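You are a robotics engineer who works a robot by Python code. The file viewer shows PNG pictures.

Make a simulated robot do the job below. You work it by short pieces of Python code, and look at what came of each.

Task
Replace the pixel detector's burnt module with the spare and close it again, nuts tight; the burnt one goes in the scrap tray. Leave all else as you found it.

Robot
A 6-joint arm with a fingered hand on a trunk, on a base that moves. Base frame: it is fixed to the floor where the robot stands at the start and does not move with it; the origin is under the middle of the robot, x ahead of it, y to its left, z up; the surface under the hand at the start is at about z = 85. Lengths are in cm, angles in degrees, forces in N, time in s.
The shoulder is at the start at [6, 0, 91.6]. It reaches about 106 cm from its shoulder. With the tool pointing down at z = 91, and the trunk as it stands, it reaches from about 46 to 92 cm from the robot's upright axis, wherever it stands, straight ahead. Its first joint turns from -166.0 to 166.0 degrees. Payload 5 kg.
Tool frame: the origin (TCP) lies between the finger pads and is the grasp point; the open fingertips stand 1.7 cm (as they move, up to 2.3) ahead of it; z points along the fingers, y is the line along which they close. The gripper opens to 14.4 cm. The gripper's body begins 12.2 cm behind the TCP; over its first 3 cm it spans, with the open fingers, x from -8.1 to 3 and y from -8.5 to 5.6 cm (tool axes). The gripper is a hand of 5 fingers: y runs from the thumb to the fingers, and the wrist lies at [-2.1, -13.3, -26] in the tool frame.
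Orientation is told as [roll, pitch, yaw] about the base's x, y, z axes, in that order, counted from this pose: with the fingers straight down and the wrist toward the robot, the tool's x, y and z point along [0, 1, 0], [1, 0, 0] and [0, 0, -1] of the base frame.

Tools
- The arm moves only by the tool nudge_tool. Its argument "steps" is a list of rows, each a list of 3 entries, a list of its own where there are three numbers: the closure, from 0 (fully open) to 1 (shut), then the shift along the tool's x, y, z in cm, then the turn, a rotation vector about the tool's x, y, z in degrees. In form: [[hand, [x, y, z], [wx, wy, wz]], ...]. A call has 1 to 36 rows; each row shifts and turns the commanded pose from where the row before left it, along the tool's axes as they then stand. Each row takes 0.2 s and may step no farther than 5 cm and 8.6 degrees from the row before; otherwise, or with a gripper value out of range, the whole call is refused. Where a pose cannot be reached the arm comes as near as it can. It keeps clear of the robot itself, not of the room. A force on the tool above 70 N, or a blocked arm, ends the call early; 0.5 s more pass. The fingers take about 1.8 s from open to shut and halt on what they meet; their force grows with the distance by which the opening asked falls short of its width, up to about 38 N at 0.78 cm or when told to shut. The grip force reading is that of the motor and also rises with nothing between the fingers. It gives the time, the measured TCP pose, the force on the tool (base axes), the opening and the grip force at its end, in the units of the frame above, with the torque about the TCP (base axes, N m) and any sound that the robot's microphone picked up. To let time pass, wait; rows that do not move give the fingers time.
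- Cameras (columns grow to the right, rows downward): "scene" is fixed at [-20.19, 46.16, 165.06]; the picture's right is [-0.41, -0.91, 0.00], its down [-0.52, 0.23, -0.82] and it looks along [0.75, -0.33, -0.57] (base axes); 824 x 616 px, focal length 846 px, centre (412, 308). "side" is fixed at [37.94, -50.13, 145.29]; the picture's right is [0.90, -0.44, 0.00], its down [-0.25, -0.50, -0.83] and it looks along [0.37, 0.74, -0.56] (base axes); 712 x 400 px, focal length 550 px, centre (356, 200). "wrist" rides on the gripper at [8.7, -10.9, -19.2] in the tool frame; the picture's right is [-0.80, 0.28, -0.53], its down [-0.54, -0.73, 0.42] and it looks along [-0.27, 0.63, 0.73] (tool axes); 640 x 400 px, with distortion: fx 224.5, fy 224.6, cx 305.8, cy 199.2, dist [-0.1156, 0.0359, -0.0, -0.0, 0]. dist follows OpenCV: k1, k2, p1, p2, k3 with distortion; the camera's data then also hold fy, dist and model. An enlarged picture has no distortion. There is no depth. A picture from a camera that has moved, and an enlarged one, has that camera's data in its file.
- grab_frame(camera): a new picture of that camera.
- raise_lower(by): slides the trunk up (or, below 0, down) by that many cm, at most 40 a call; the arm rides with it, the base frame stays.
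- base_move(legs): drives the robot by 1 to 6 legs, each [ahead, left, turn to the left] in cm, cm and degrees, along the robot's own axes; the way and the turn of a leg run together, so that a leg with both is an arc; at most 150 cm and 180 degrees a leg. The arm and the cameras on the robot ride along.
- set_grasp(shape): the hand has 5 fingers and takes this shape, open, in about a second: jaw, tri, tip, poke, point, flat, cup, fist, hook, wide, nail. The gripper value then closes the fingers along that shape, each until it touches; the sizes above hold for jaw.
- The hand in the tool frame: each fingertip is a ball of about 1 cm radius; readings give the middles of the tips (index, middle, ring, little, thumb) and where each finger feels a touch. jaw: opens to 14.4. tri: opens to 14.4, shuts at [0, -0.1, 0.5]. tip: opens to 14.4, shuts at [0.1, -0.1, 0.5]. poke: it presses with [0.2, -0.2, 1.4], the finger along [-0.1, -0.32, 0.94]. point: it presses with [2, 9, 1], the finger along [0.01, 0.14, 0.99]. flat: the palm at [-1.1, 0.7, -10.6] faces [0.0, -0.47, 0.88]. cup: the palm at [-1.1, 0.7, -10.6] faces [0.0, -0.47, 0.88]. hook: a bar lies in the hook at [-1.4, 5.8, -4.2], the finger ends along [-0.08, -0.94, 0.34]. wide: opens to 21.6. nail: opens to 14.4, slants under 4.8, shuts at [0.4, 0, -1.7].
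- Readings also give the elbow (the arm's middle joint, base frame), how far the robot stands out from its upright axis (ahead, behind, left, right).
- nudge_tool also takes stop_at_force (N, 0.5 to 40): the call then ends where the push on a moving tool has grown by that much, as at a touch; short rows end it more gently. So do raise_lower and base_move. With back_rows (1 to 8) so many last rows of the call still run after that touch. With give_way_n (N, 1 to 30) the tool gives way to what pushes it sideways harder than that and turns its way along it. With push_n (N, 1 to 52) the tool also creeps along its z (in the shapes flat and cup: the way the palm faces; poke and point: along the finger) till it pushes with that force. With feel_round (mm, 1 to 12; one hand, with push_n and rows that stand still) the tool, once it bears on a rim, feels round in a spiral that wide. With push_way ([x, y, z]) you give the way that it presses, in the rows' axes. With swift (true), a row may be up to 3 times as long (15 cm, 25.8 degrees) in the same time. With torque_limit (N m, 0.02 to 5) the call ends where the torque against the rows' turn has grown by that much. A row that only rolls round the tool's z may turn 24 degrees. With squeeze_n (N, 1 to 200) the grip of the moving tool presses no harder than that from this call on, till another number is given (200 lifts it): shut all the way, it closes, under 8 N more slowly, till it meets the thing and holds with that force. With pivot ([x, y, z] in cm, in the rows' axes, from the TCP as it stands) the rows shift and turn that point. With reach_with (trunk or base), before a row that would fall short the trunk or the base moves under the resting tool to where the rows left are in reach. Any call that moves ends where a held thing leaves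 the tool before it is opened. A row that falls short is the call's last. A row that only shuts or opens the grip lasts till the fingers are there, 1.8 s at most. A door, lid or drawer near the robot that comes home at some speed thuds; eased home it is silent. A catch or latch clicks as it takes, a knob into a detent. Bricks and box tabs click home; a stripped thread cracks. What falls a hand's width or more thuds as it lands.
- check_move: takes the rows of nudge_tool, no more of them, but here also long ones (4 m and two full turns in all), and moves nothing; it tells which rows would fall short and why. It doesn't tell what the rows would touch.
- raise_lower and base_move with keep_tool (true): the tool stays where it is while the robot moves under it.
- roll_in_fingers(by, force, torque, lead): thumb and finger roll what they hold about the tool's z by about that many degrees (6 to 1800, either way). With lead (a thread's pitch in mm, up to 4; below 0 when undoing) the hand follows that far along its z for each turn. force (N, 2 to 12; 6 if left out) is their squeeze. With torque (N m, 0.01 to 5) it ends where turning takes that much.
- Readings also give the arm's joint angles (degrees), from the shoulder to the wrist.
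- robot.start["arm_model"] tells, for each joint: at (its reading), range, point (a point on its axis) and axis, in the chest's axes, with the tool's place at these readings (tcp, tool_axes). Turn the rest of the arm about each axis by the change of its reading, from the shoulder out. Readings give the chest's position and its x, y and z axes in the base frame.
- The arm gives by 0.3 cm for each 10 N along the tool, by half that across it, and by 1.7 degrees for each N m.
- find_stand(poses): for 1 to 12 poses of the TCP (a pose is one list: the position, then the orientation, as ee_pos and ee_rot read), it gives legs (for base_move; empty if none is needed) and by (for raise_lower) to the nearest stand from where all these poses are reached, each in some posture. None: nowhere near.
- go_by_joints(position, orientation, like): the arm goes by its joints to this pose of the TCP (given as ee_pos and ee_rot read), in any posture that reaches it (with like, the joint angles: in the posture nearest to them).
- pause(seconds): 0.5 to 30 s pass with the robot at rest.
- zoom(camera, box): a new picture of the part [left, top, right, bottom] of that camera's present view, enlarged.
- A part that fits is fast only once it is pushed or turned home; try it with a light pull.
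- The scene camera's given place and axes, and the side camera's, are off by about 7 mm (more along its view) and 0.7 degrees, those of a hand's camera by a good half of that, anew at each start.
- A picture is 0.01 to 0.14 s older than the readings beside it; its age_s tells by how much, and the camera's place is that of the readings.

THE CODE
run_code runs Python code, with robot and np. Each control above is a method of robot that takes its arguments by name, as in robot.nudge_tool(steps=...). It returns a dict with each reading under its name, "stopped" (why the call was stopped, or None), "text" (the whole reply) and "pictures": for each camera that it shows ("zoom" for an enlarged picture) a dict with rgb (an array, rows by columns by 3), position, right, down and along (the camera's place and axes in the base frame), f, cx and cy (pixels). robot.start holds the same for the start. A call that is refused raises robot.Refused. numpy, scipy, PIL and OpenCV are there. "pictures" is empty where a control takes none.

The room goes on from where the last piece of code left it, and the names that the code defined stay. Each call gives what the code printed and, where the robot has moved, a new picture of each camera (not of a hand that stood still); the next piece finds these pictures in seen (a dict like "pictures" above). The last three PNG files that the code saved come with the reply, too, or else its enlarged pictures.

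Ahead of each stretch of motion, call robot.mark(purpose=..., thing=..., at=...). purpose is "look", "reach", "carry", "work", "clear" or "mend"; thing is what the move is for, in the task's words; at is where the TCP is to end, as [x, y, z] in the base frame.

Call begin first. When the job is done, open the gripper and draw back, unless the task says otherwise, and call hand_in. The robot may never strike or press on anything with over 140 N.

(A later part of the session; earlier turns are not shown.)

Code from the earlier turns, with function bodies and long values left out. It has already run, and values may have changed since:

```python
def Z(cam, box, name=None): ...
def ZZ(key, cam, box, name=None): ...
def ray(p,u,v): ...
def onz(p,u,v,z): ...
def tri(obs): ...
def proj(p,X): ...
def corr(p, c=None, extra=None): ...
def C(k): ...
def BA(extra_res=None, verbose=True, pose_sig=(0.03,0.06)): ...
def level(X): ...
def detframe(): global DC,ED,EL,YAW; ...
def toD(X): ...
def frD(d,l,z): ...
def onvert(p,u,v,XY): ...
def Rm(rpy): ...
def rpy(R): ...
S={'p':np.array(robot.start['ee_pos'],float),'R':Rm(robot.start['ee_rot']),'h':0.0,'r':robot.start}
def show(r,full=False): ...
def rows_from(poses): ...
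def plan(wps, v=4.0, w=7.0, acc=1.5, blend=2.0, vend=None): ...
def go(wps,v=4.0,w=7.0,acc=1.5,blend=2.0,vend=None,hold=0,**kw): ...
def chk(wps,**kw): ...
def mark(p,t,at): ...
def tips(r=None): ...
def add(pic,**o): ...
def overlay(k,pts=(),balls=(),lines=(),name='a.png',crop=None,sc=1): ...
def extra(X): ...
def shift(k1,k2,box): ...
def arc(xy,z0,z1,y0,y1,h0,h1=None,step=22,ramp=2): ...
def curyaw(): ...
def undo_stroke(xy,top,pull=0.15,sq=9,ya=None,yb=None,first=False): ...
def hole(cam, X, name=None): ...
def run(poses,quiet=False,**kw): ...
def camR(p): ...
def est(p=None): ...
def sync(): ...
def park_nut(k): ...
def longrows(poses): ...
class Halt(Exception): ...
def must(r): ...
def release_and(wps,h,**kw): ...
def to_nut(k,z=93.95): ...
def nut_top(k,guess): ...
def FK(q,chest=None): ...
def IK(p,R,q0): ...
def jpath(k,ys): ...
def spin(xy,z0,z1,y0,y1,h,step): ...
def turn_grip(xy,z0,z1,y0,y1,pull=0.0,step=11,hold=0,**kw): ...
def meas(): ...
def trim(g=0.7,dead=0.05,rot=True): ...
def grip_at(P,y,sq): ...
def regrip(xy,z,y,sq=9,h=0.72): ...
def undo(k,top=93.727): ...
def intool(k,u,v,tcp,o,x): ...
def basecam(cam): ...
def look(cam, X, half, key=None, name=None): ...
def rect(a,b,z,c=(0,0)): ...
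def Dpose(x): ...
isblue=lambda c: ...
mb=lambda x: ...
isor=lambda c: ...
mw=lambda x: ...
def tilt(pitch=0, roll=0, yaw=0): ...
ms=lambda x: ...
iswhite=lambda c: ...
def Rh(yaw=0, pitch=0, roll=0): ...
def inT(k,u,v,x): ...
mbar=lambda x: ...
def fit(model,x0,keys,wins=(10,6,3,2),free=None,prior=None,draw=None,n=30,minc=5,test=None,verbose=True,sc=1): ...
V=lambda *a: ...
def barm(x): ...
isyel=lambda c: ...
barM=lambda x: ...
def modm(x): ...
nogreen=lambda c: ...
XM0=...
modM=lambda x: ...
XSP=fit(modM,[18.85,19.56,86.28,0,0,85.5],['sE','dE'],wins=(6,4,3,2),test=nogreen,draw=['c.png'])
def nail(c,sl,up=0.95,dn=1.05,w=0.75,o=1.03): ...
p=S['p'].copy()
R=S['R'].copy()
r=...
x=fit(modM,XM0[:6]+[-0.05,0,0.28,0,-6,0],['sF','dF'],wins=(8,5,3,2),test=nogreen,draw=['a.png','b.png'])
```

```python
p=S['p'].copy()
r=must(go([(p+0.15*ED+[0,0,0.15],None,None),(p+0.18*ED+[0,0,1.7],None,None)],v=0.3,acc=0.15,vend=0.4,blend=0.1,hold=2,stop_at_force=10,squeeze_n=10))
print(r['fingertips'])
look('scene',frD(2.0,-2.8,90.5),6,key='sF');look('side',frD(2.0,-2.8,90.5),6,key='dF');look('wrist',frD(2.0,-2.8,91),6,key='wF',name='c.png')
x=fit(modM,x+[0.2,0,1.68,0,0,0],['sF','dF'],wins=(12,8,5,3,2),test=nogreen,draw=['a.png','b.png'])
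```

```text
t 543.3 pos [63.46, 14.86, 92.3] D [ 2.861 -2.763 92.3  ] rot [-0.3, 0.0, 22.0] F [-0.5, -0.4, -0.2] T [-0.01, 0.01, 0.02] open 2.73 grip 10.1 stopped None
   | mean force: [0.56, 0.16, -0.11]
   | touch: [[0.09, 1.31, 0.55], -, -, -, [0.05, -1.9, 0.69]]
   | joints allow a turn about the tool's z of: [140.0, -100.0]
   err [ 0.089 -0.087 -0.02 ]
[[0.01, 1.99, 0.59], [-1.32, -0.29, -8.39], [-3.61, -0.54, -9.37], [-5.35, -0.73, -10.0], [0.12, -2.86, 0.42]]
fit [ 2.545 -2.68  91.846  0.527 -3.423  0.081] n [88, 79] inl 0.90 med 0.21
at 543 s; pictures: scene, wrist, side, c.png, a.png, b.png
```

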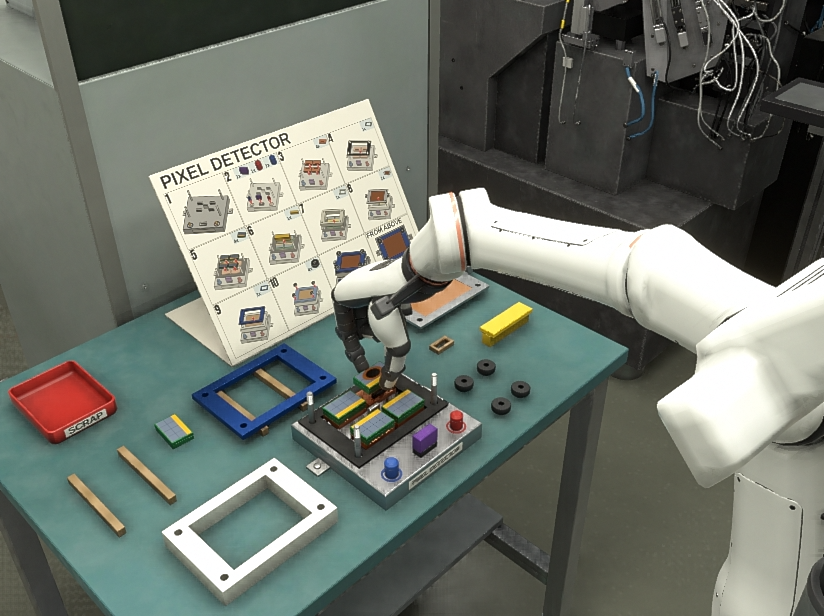

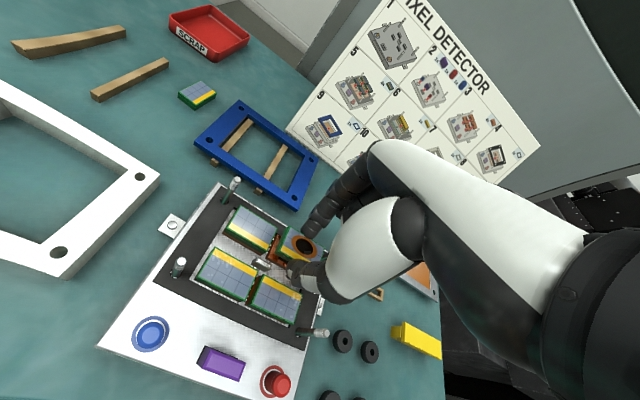

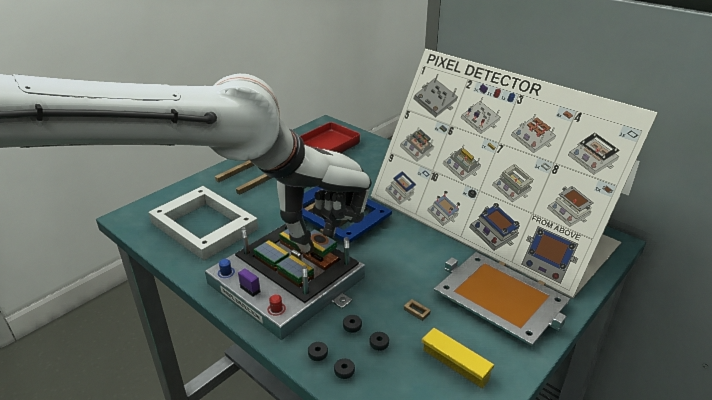

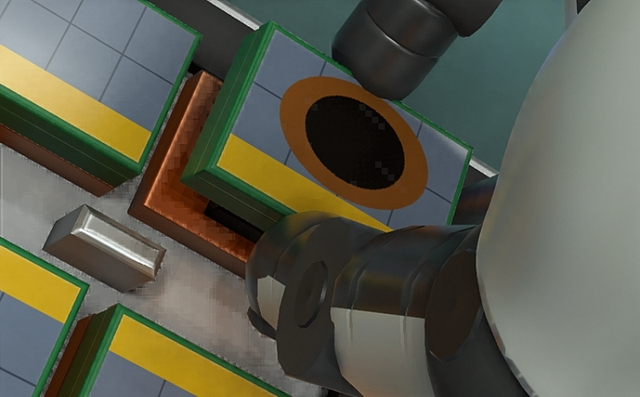

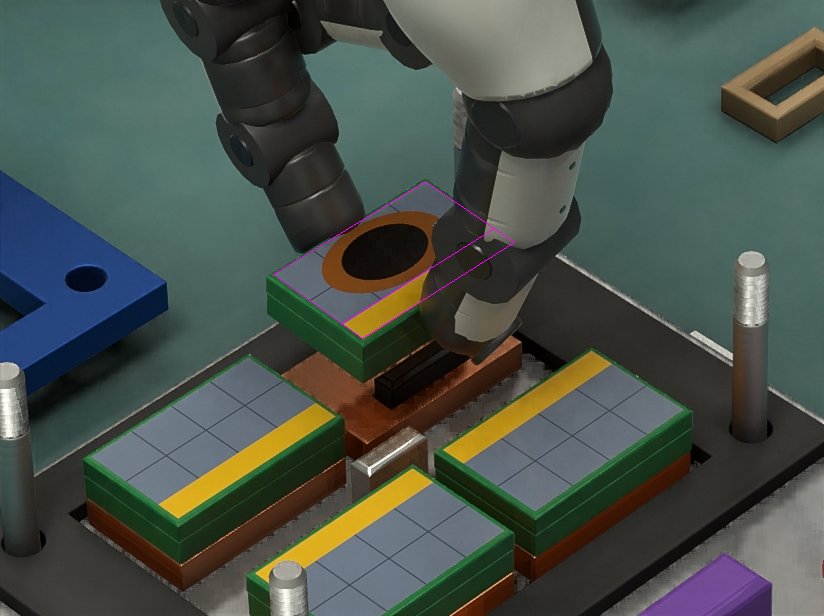

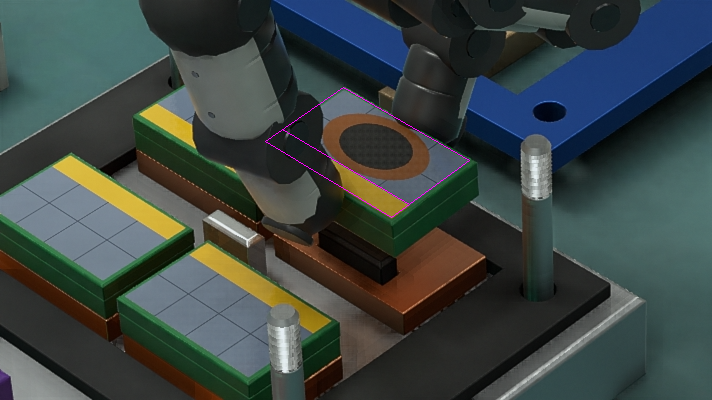

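```python
print('tray',[toD(onz(C('s7'),*uv,87.45)) for uv in [(55,245),(430,64),(686,290),(300,496)]])
for nm,a,b in (('FL',(300,496),(138,180)),('FR',(686,290),(311,260)),('BR',(430,64),(533,142)),('BL',(55,245),(362,74))):
    X,e=tri([(C('s7'),*a),(C('d2'),*b)]); print(nm,toD(X),e)
p=S['p'].copy()
for yw,pt in ((0,0),(10,0),(10,4),(10,8),(0,8)):
    Pt=frD(33.3,26.3,87.4)
    print(yw,pt,end=' '); chk([(p+[0,0,4.6],None,None),(frD(14,12,96.5),Rh(yw/2,pt/2),None),(Pt+[0,0,3.6]-0.5*ED,Rh(yw,pt),None),(Pt,None,None)],v=3.2)
```

```text
tray [array([40.835, 32.085, 87.45 ]), array([40.871, 22.612, 87.45 ]), array([28.673, 22.545, 87.45 ]), array([28.565, 32.062, 87.45 ])]
FL [28.537 32.074 87.508] [0.026, 0.026]
FR [28.489 22.607 87.558] [0.036, 0.036]
BR [40.714 22.674 87.648] [0.066, 0.066]
BL [40.823 32.095 87.537] [0.062, 0.062]
0 0 18 rows: would fall short: row 14, 15, 16 (row 14: the arm is stretched; short by 0.9 cm and 0.0 degrees; no clear posture reaches the last pose from here; it does with the base 10.0 cm ahead and 0.0 to the left and the trunk moved by 15.0; it does with the tool turned by [28.0, -12.0, 0.0] degrees about the base axes; with reach_with the robot looks for a place from which the rows are in reach)
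fingertips at the last pose, as now bent (base frame): [[83.1, 53.9, 87.0], [81.5, 51.8, 95.9], [82.1, 49.5, 96.8], [82.6, 47.9, 97.5], [78.7, 52.2, 87.1]]
10 0 18 rows: would fall short: row 14, 15, 16 (row 14: the arm is stretched; short by 1.0 cm and 0.0 degrees; no clear posture reaches the last pose from here; it does with the base 10.0 cm ahead and 0.0 to the left and the trunk moved by 15.0; it does with the tool turned by [16.0, -26.0, 0.0] degrees about the base axes; with reach_with the robot looks for a place from which the rows are in reach)
fingertips at the last pose, as now bent (base frame): [[82.9, 54.2, 87.0], [81.7, 51.8, 95.9], [82.7, 49.6, 96.8], [83.5, 48.1, 97.5], [78.9, 51.7, 87.1]]
10 4 18 rows: would fall short: row 15, 16 (row 15: the arm is stretched; short by 1.5 cm and 0.0 degrees; the last pose is in reach with the trunk moved by 20.0 cm; with reach_with the robot looks for a place from which the rows are in reach)
fingertips at the last pose, as now bent (base frame): [[83.0, 54.2, 87.1], [81.2, 51.5, 95.8], [82.1, 49.3, 96.7], [82.9, 47.8, 97.4], [78.9, 51.7, 86.9]]
10 8 18 rows: would fall short: row 16 (row 16: the arm is stretched; short by 1.5 cm and 0.0 degrees; the last pose is in reach with the trunk moved by 5.0 cm; with reach_with the robot looks for a place from which the rows are in reach)
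fingertips at the last pose, as now bent (base frame): [[83.0, 54.2, 87.3], [80.7, 51.2, 95.8], [81.6, 49.0, 96.6], [82.3, 47.4, 97.3], [78.9, 51.7, 86.7]]
0 8 18 rows: would fall short: row 16 (row 16: the arm is stretched; short by 1.7 cm and 0.0 degrees; the last pose is in reach with the trunk moved by 5.0 cm; with reach_with the robot looks for a place from which the rows are in reach)
fingertips at the last pose, as now bent (base frame): [[83.1, 53.9, 87.3], [80.4, 51.3, 95.8], [80.8, 49.0, 96.6], [81.3, 47.4, 97.3], [78.7, 52.2, 86.7]]
at 543 s; pictures: scene, wrist, side
```

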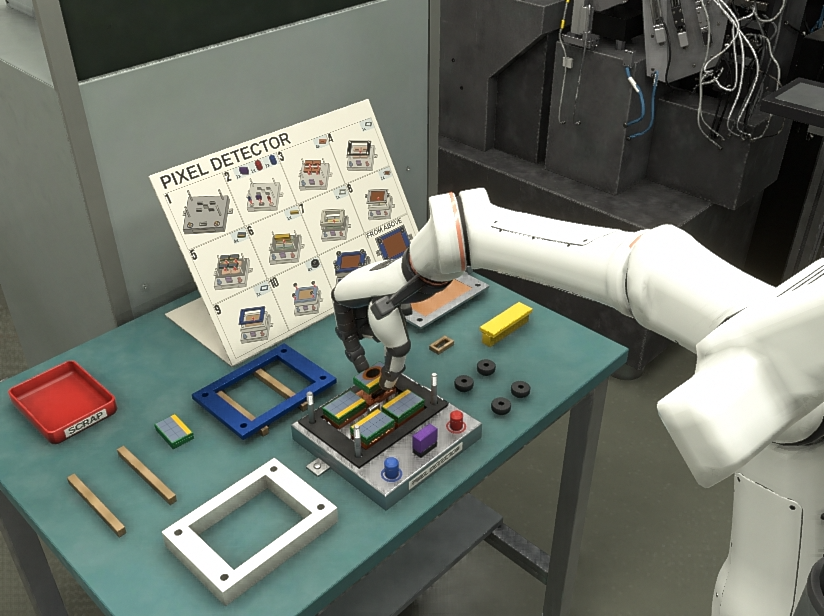

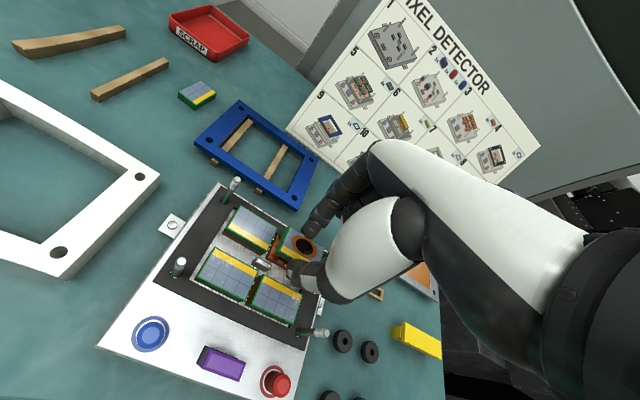

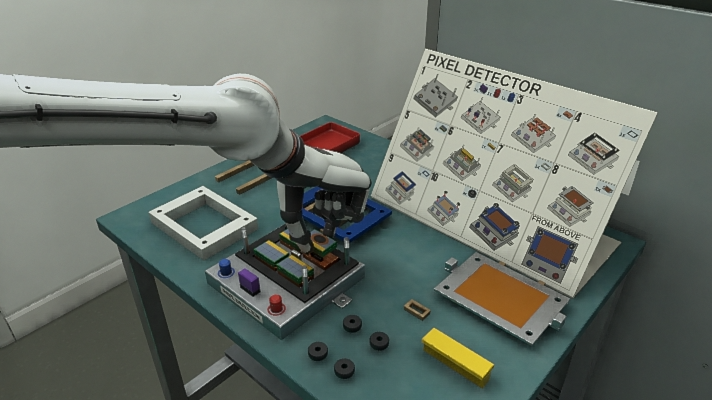

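```python
for yw,pt in ((8,12),(8,15),(8,18)):
    Pt=frD(33.3,26.0,87.5)
    print(yw,pt,end=' '); chk([(p+[0,0,4.6],None,None),(frD(14,12,96.5),Rh(yw/2,pt/2),None),(Pt+[0,0,3.4]-0.5*ED,Rh(yw,pt),None),(Pt,None,None)],v=3.2)
Psp=frD(18.82,19.6,86.8)
for z in (10,5,0):
    print('spare',z,robot.check_move(steps=rows_from([(Psp+[0,0,z],Rh(40),1),(Psp+[0,0,z],Rh(85.2),1)]))['text'].split('\n')[0])
print(robot.find_stand(poses=[[list(map(float,frD(33.3,26.0,90.5))),[0,0,YAW]],[list(map(float,Psp+[0,0,6])),[0,0,YAW+85]],[list(map(float,frD(2.7,-2.8,90.3))),[0,0,YAW]]])['text'])
```

```text
8 12 18 rows: every row is in reach
fingertips at the last pose, as now bent (base frame): [[83.1, 53.9, 87.5], [80.3, 50.6, 95.7], [81.0, 48.4, 96.6], [81.6, 46.8, 97.2], [79.0, 51.5, 86.6]]
8 15 18 rows: every row is in reach
fingertips at the last pose, as now bent (base frame): [[83.1, 53.9, 87.6], [79.9, 50.4, 95.6], [80.6, 48.1, 96.4], [81.2, 46.5, 97.1], [79.1, 51.6, 86.5]]
8 18 18 rows: every row is in reach
fingertips at the last pose, as now bent (base frame): [[83.1, 53.9, 87.7], [79.5, 50.2, 95.5], [80.2, 47.9, 96.2], [80.7, 46.3, 96.9], [79.2, 51.6, 86.3]]
spare 10 would fall short: row 2 (row 2: the arm is stretched; short by 0.2 cm and 25.0 degrees; the last pose is in reach with the trunk moved by 20.0 cm; with reach_with the robot looks for a place from which the rows are in reach)
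spare 5 would fall short: row 2 (row 2: the arm is stretched; short by 0.1 cm and 16.0 degrees; the last pose is in reach with the trunk moved by 15.0 cm; with reach_with the robot looks for a place from which the rows are in reach)
spare 0 would fall short: row 2 (row 2: the arm is stretched; short by 0.2 cm and 8.0 degrees; the last pose is in reach with the trunk moved by 10.0 cm; with reach_with the robot looks for a place from which the rows are in reach)
Traceback (most recent call last):
  File "code81", line 8, in <module>
    print(robot.find_stand(poses=[[list(map(float,frD(33.3,26.0,90.5))),[0,0,YAW]],[list(map(float,Psp+[0,0,6])),[0,0,YAW+85]],[list(map(float,frD(2.7,-2.8,90.3))),[0,0,YAW]]])['text'])
          ~~~~~~~~~~~~~~~~^^^^^^^^^^^^^^^^^^^^^^^^^^^^^^^^^^^^^^^^^^^^^^^^^^^^^^^^^^^^^^^^^^^^^^^^^^^^^^^^^^^^^^^^^^^^^^^^^^^^^^^^^^^^^^^^^^^^^^^^^^^^^^^^^^^^^^^^^^^^^^^^^^^^^^
Refused: a pose must be a list of 6 entries
at 543 s; pictures: scene, wrist, side
```

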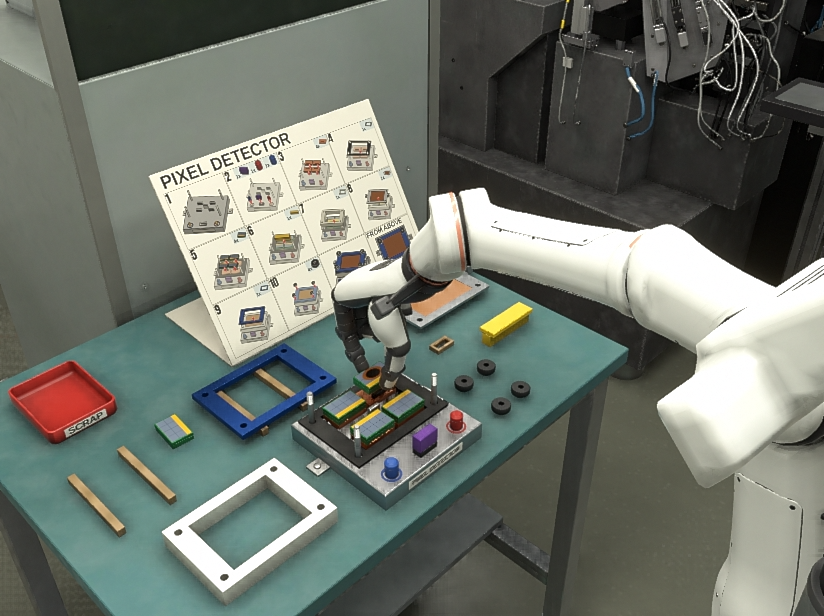

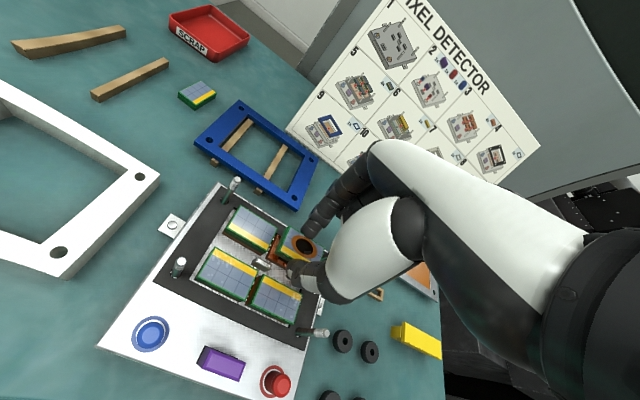

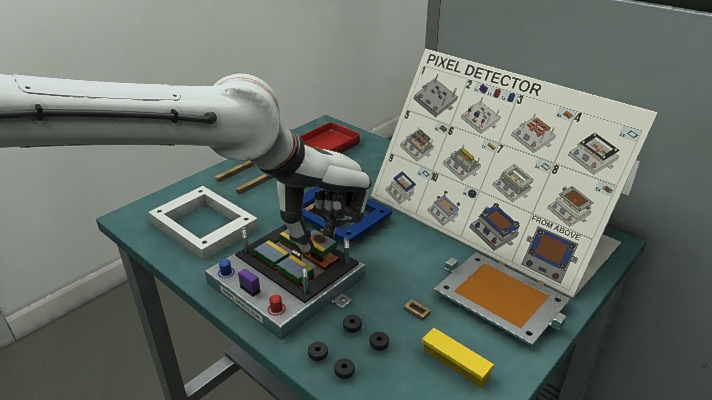

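```python
q0=np.array(S['r']['joint angles'])
def ikpath(poses,dz,q=q0):
    out=[]
    for P_,R_ in poses:
        q=IK(P_-[0,0,dz],R_,q); a,A,_=FK(q); out.append((np.round(q,0),round(float(np.linalg.norm(a+[0,0,dz]-P_)),2)))
    return out
for dz in (14,18,22):
    print(dz)
    L=[('det',frD(2.7,-2.8,90.3),Rh(0)),('mid',frD(16,12,95),Rh(4,2)),('tray up',frD(33,26,91),Rh(8,6)),('tray',frD(33.3,26,87.3),Rh(8,6)),('on',frD(25,23,92),Rh(45)),('spare up',Psp+[0,0,4],Rh(85.2)),('spare',Psp,Rh(85.2))]
    for (nm,_,_),o in zip(L,ikpath([l[1:] for l in L],dz)): print('  ',nm,*o)
```

```text
14
   det [-10.  13.   0. 116.  22.  19. -40.] 0.0
   mid [-26.  27.   0.  90.  -7.  28.  -7.] 0.0
   tray up [-35.  67.   0.  29. -18.  48.  -5.] 0.0
   tray [-35.  70.   0.  30. -17.  44.  -4.] 0.0
   on [-27.  59.   0.  41.  11.  63. -68.] 0.0
   spare up [ -23.   71.    0.   21.    5.  103. -118.] 0.0
   spare [ -23.   70.    0.   27.    8.   97. -119.] 0.0
18
   det [-10.  17.   0. 117.  35.  13. -51.] 0.0
   mid [-26.  30.   0.  92.  -6.  23.  -5.] 0.0
   tray up [-35.  68.   0.  32. -17.  43.  -3.] 0.0
   tray [-35.  72.   0.  32. -16.  40.  -2.] 0.0
   on [-27.  60.   0.  44.  14.  58. -69.] 0.0
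   spare up [ -23.   70.    0.   27.    8.   97. -119.] 0.0
   spare [ -23.   72.    0.   30.   10.   92. -120.] 0.0
22
   det [-10.  22.   0. 118.  59.   9. -74.] 0.0
   mid [-26.  33.   0.  93.  -5.  18.  -4.] 0.0
   tray up [-35.  70.   0.  34. -16.  38.  -1.] 0.0
   tray [-35.  75.   0.  32. -16.  36.  -0.] 0.0
   on [-27.  62.   0.  46.  17.  54. -70.] 0.0
   spare up [ -23.   72.    0.   30.   10.   92. -120.] 0.0
   spare [ -23.   74.    0.   31.   12.   89. -121.] 0.0
at 543 s; pictures: none, as the robot has not moved
```

```python
Pt=frD(33.5,26.2,87.6); mark('carry','burnt module',Pt)
r=must(robot.raise_lower(by=14)); show(r); S['p']=S['p']+[0,0,14]; print(trim(), r['joint angles'], r['chest position'])
RT=Rh(8,6)
wps=[(frD(20,15,98),Rh(5,3),None),(Pt+[0,0,3.6]-0.4*ED,RT,None),(Pt,RT,None)]
chk(wps,v=3.4)
r=must(go(wps,v=3.4,acc=0.8,vend=0.35,blend=2.0,hold=2))
print(r['fingertips'],r['joint angles'])
look('scene',frD(33.5,26.2,87),8,key='sF',name='a.png');look('side',frD(33.5,26.2,87),10,key='dF',name='b.png');look('wrist',frD(33.5,26.2,87),9,key='wF',name='c.png')
```

```text
t 545.6 pos [63.54, 14.73, 106.38] D [  2.887  -2.914 106.38 ] rot [0.1, 0.0, 21.6] F [-0.2, 0.4, -0.6] T [0.02, 0.0, -0.01] open 2.73 grip 9.8 stopped None
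   | touch: [[0.07, 1.3, 0.61], -, -, -, [0.19, -1.91, 0.71]]
(array([ 0.15, -0.18,  0.02]), array([ 0.1 , -0.04, -0.04])) [-9.8, 3.4, 0.0, 103.5, 0.6, 43.1, -30.1] [0.05, 0.11, 105.43]
17 rows: every row is in reach
fingertips at the last pose, as now bent (base frame): [[83.1, 54.2, 87.3], [80.9, 51.4, 95.9], [81.7, 49.2, 96.7], [82.4, 47.6, 97.4], [78.9, 51.8, 86.9]]
t 550.4 pos [81.35, 53.0, 87.47] D [33.56  26.085 87.47 ] rot [-0.2, -6.2, 29.6] F [0.0, -0.6, 0.1] T [0.01, 0.01, 0.01] open 2.73 grip 10.1 stopped None
   | mean force: [0.15, 0.13, -0.12]
   | touch: [[0.12, 1.27, 0.61], -, -, -, [0.14, -1.85, 0.81]]
   | joints allow a turn about the tool's z of: [20.0, -10.0]
   err [ 0.099 -0.084 -0.13 ]
[[0.01, 1.99, 0.59], [-1.32, -0.29, -8.39], [-3.61, -0.54, -9.37], [-5.35, -0.73, -10.0], [0.19, -2.72, 0.35]] [-34.7, 69.7, 0.0, 28.4, -17.7, 45.2, -3.5]
at 550 s; pictures: scene, wrist, side, a.png, b.png, c.png
```

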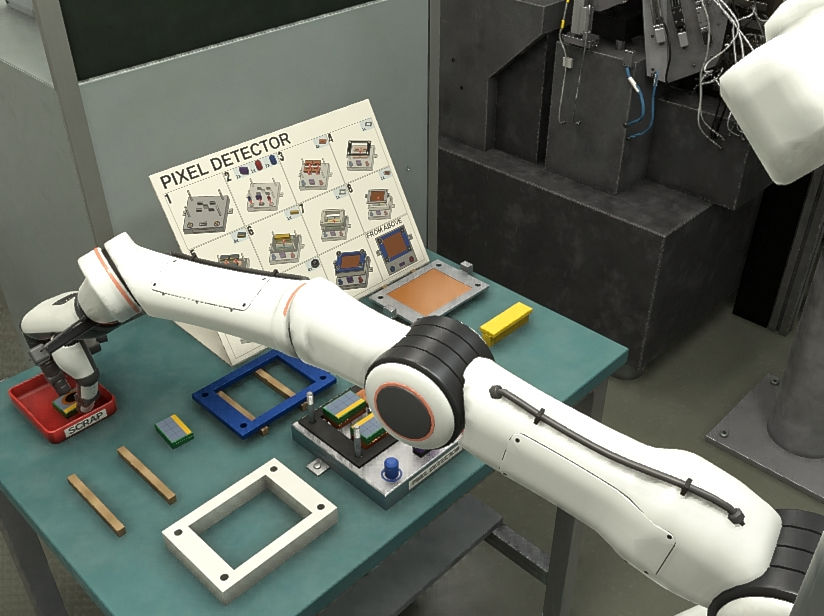

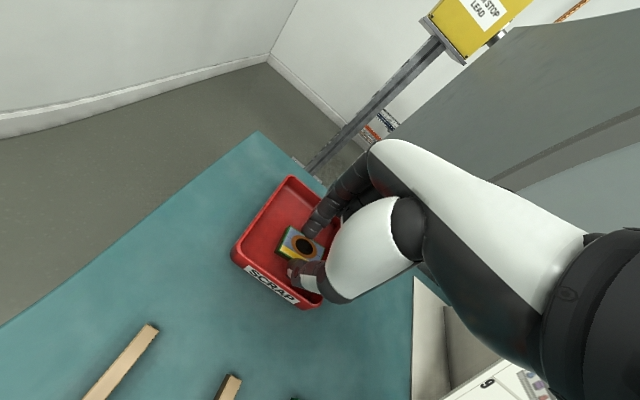

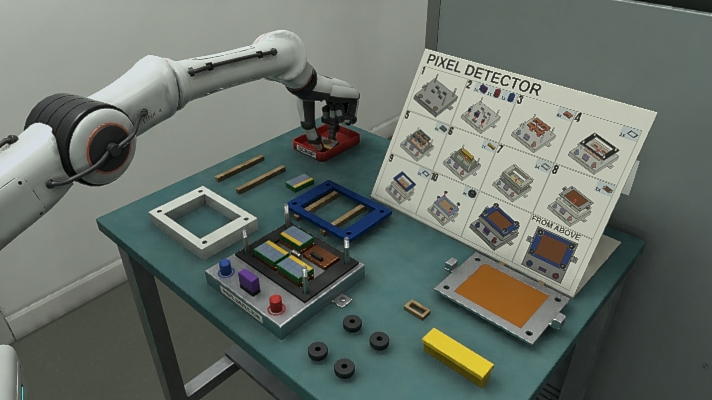

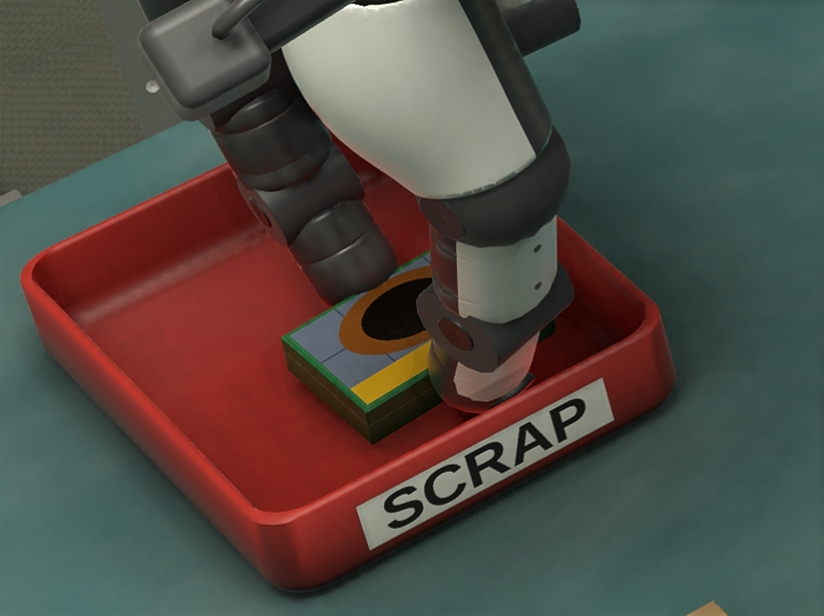

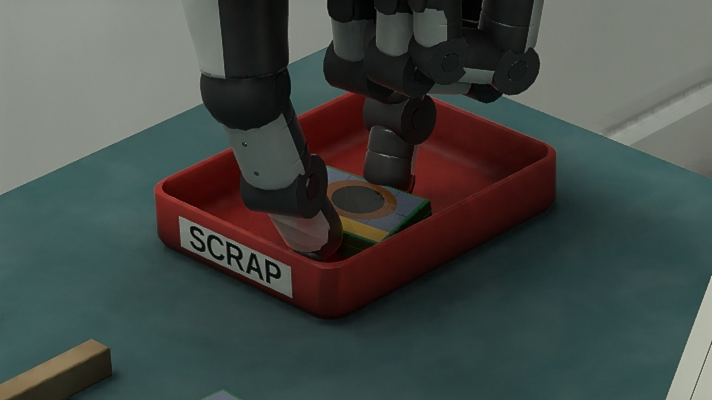

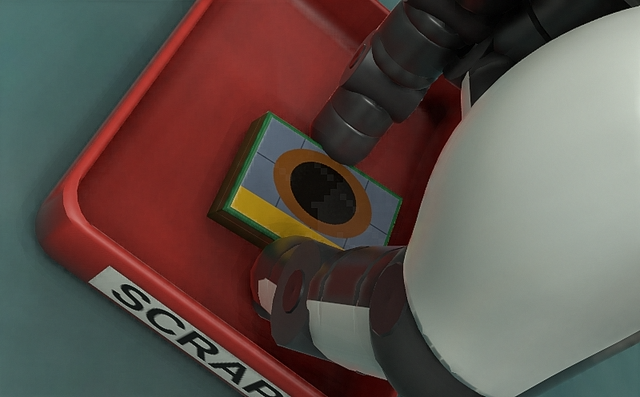

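```python
RS=Rh(85.2,1.0); Psp=frD(18.82,19.62,86.7); mark('reach','spare module',Psp)
p=S['p'].copy()
wps=[(p+[0,0,3.6]-0.2*ED,None,None),(frD(27,23,92.2),Rh(30,4),0.70),(Psp+[0,0,4.0],Rh(80,1),None),(Psp+[0,0,1.9],RS,None)]
chk(wps,w=8.3)
r=release_and(wps,0.745,w=8.3,acc=0.9,vend=0.5,blend=1.2,hold=2)
print(r['fingertips'],[toD(t) for t in tips()[[0,4]]], toD(est()[0]),r['joint angles'])
look('scene',frD(18.8,19.6,87.5),6,key='sF',name='a.png');look('side',frD(18.8,19.6,87.5),6,key='dF',name='b.png');look('wrist',frD(18.8,19.6,87),6,key='wF',name='c.png')
```

```text
13 rows: every row is in reach
fingertips at the last pose, as now bent (base frame): [[69.4, 43.5, 88.1], [71.4, 41.5, 96.9], [73.7, 41.9, 97.8], [75.4, 42.3, 98.5], [70.7, 38.9, 88.1]]
t 555.6 pos [70.0, 41.53, 88.56] D [18.779 19.612 88.56 ] rot [0.0, -0.5, 106.7] F [-0.8, -0.1, -0.1] T [0.04, -0.02, 0.0] open 4.21 grip 0.0 stopped None
   | mean force: [0.08, 0.0, 0.13]
   | joints allow a turn about the tool's z of: [60.0, 0.0]
   err [-0.035 -0.022 -0.04 ]
[[0.02, 3.18, 0.65], [-1.19, -0.56, -6.7], [-3.59, -1.03, -7.88], [-5.14, -1.13, -8.75], [-0.06, -3.18, 0.4]] [array([19.034, 22.787, 87.938]), array([18.565, 16.442, 88.132])] [18.951 19.55  88.471] [-22.5, 69.2, 0.0, 25.9, 7.6, 98.9, -118.7]
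at 556 s; pictures: scene, wrist, side, a.png, b.png, c.png
```

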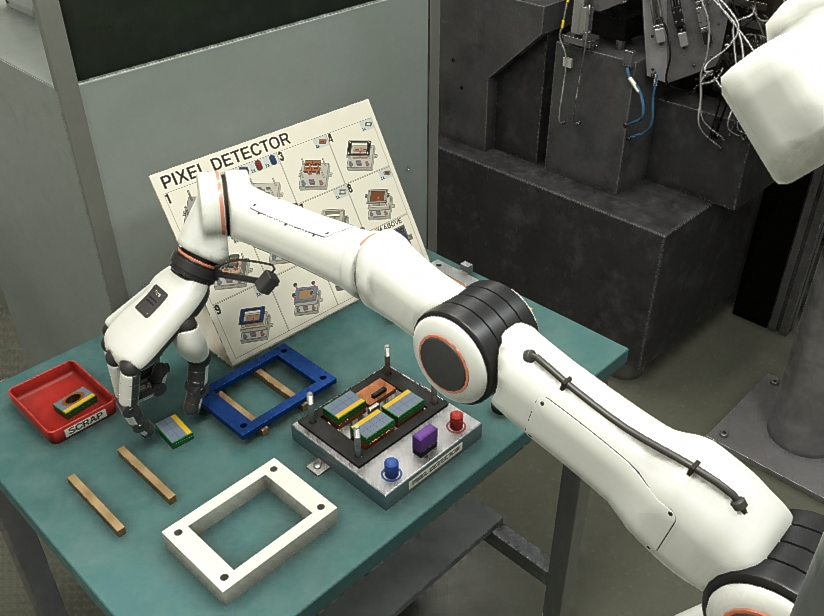

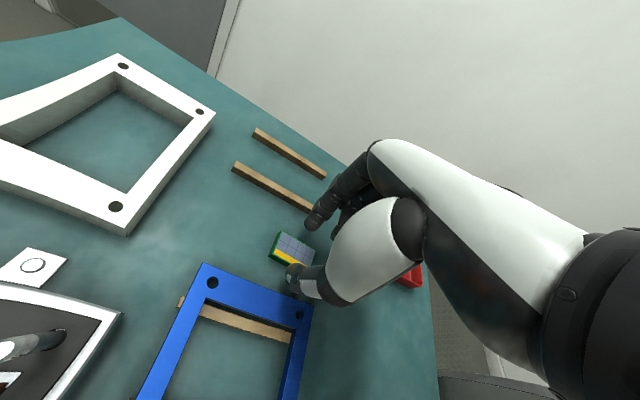

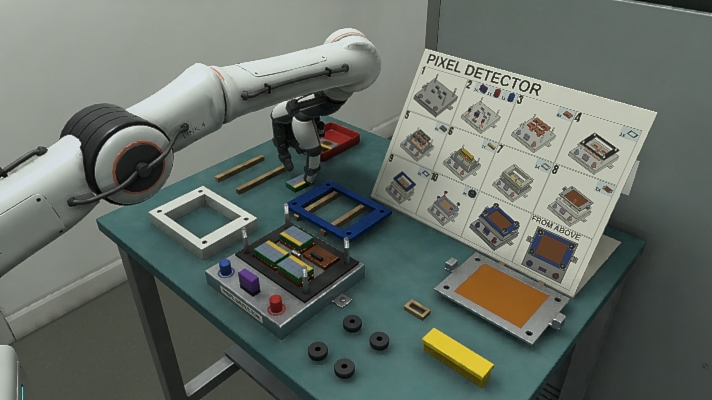

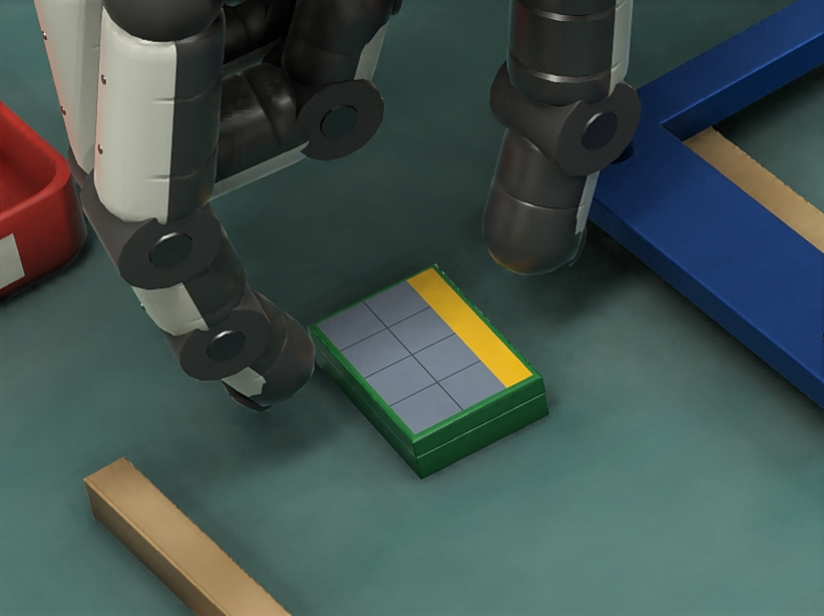

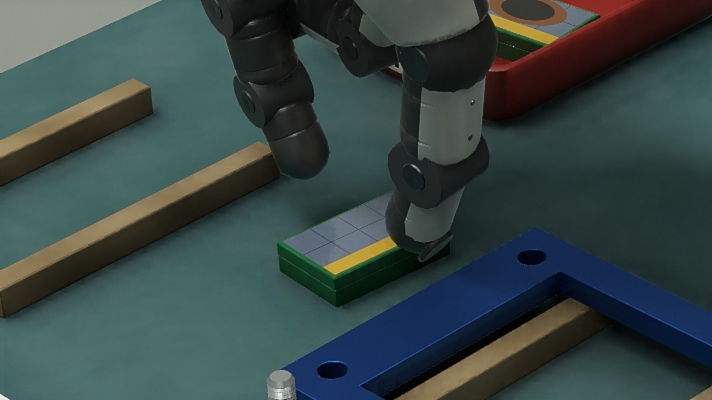

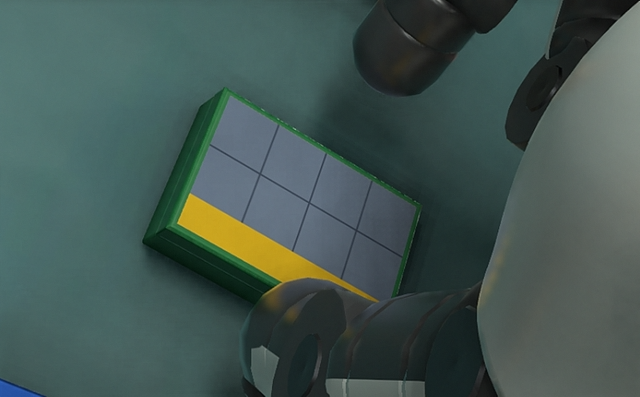

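```python
a,e1=tri([(C('sF'),533,224),(C('dF'),415,221)]); b,e2=tri([(C('sF'),271,362),(C('dF'),301,151)]); print(toD(a),e1,toD(b),e2,toD((a+b)/2))
dxy=frD(18.82,19.61,0)-(a+b)/2; dxy[2]=0; print(dxy)
dxy=0.7*dxy
p=S['p'].copy(); R=Rh(85.3,1.6)
r=go([(p+dxy+[0,0,-0.8],R,None),(p+dxy+[0,0,-1.95],R,None)],v=0.5,acc=0.3,vend=0.06,blend=0.2,hold=3,stop_at_force=3)
print(r['fingertips'],[toD(t) for t in tips()[[0,4]]], toD(est()[0]))
look('scene',frD(18.8,19.6,87),6,key='sF',name='a.png');look('side',frD(18.8,19.6,87),6,key='dF',name='b.png');look('wrist',frD(18.8,19.6,86.5),6,key='wF',name='c.png')
```

```text
[18.522 16.53  88.236] [0.06, 0.06] [19.145 22.963 88.064] [0.052, 0.052] [18.833 19.747 88.15 ]
[ 0.038 -0.132  0.   ]
t 558.0 pos [70.15, 41.57, 86.82] D [18.933 19.594 86.82 ] rot [0.0, -1.4, 106.9] F [0.0, -1.0, 1.6] T [-0.02, 0.01, -0.04] open 4.28 grip 0.0 stopped stopped in row 9: the force on the tool changed by as much as was asked; the commanded pose now lies on the row's line, as far along as the tool got
   | touch: [-, -, -, -, [0.5, -3.73, 1.73]]
   | joints allow a turn about the tool's z of: [60.0, 0.0]
   | stopped in row 9: the force on the tool changed by as much as was asked; the commanded pose now lies on the row's line, as far along as the tool got
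   err [0.088 0.11  0.17 ]
[[0.02, 3.18, 0.65], [-1.19, -0.56, -6.7], [-3.59, -1.03, -7.88], [-5.14, -1.13, -8.75], [0.07, -3.3, 0.37]] [array([19.178, 22.779, 86.248]), array([18.591, 16.321, 86.369])] [18.95  19.476 86.842]
at 558 s; pictures: scene, wrist, side, a.png, b.png, c.png
```

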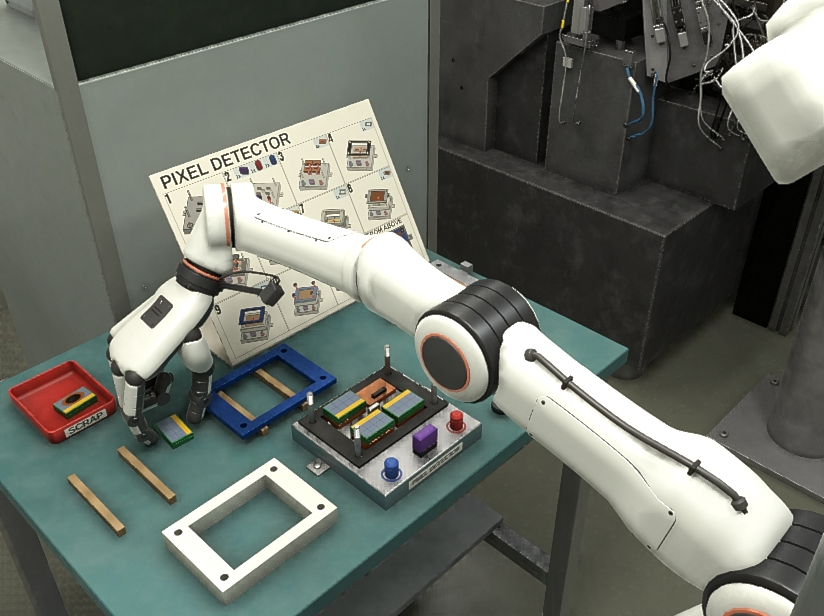

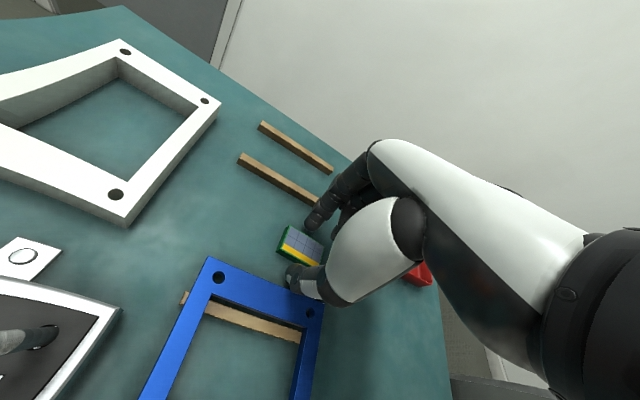

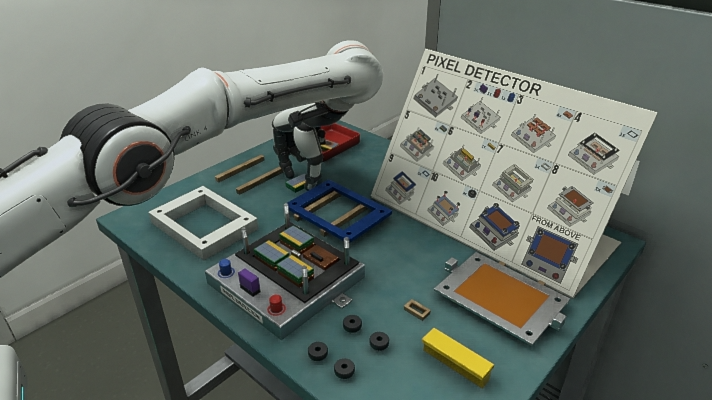

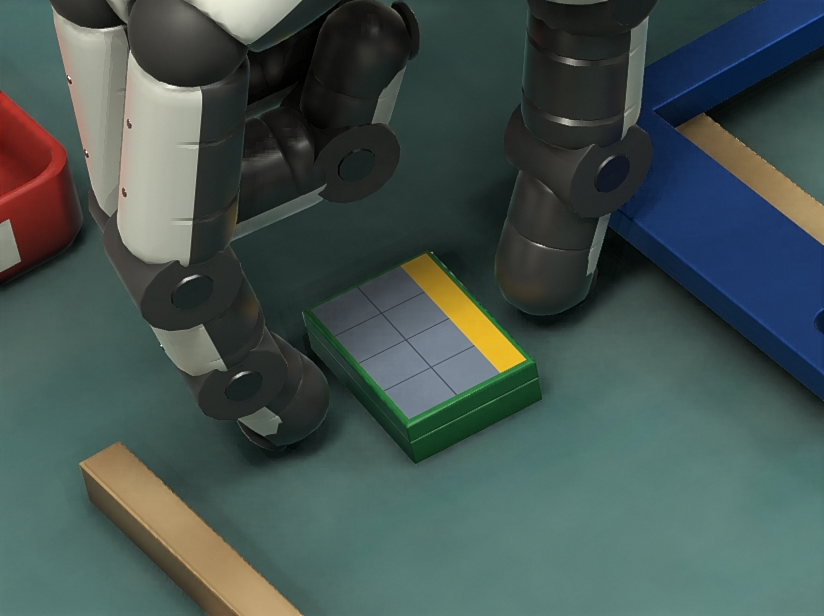

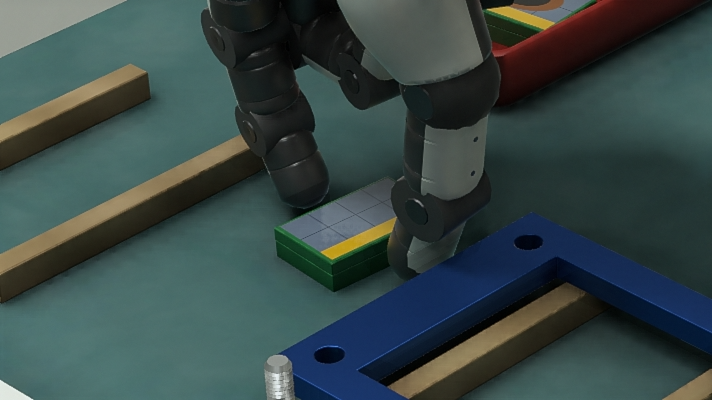

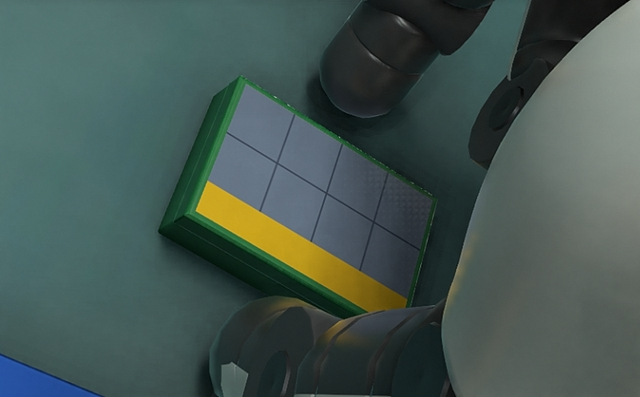

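```python
p=S['p'].copy(); R=S['R'].copy()
r=must(run([(p,R,1.0)]*5,squeeze_n=9)); print(r['fingertips'])
mark('carry','spare module',frD(2.7,-2.8,90.4))
r=must(go([(p+[0,0,1.6],None,None)],v=0.5,acc=0.2,vend=0.4,hold=2)); print(r['fingertips'])
look('scene',frD(18.8,19.6,87.5),6,key='sF');look('side',frD(18.8,19.6,87.5),6,key='dF');look('wrist',frD(18.8,19.6,88),6,key='wF',name='c.png')
x=fit(modM,XSP+[0,0,1.55,0,0,0],['sF','dF'],wins=(12,8,5,3,2),test=nogreen,draw=['a.png','b.png'])
```

```text
t 560.4 pos [70.2, 41.52, 86.83] D [18.962 19.529 86.83 ] rot [0.0, -1.5, 107.0] F [0.5, 0.0, 0.7] T [0.01, 0.01, -0.02] open 2.82 grip 9.3 stopped None
   | mean force: [0.0, -0.29, 1.0]
   | touch: [[0.04, 1.49, 0.68], -, -, -, [-0.07, -1.73, 0.83]]
   | joints allow a turn about the tool's z of: [60.0, 0.0]
   err [ 0.02   0.002 -0.001]
[[0.03, 2.34, 0.54], [-1.2, -0.42, -8.24], [-3.56, -0.68, -9.24], [-5.25, -0.8, -9.98], [0.02, -2.52, 0.38]]
t 561.8 pos [70.17, 41.62, 88.34] D [18.971 19.633 88.34 ] rot [-0.1, -1.5, 107.0] F [0.1, 0.0, -1.2] T [0.04, 0.01, 0.02] open 2.81 grip 9.0 stopped None
   | mean force: [-0.09, -0.25, -0.68]
   | touch: [[0.08, 1.44, 0.77], -, -, -, [-0.02, -1.66, 0.69]]
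   | joints allow a turn about the tool's z of: [70.0, 0.0]
   err [-0.01   0.102 -0.091]
[[0.03, 2.34, 0.54], [-1.2, -0.42, -8.24], [-3.49, -0.7, -9.24], [-5.25, -0.8, -9.98], [0.02, -2.52, 0.38]]
fit [18.793 19.601 87.84   0.267 -0.769 85.128] n [128, 83] inl 0.95 med 0.24
at 562 s; pictures: scene, wrist, side, c.png, a.png, b.png
```

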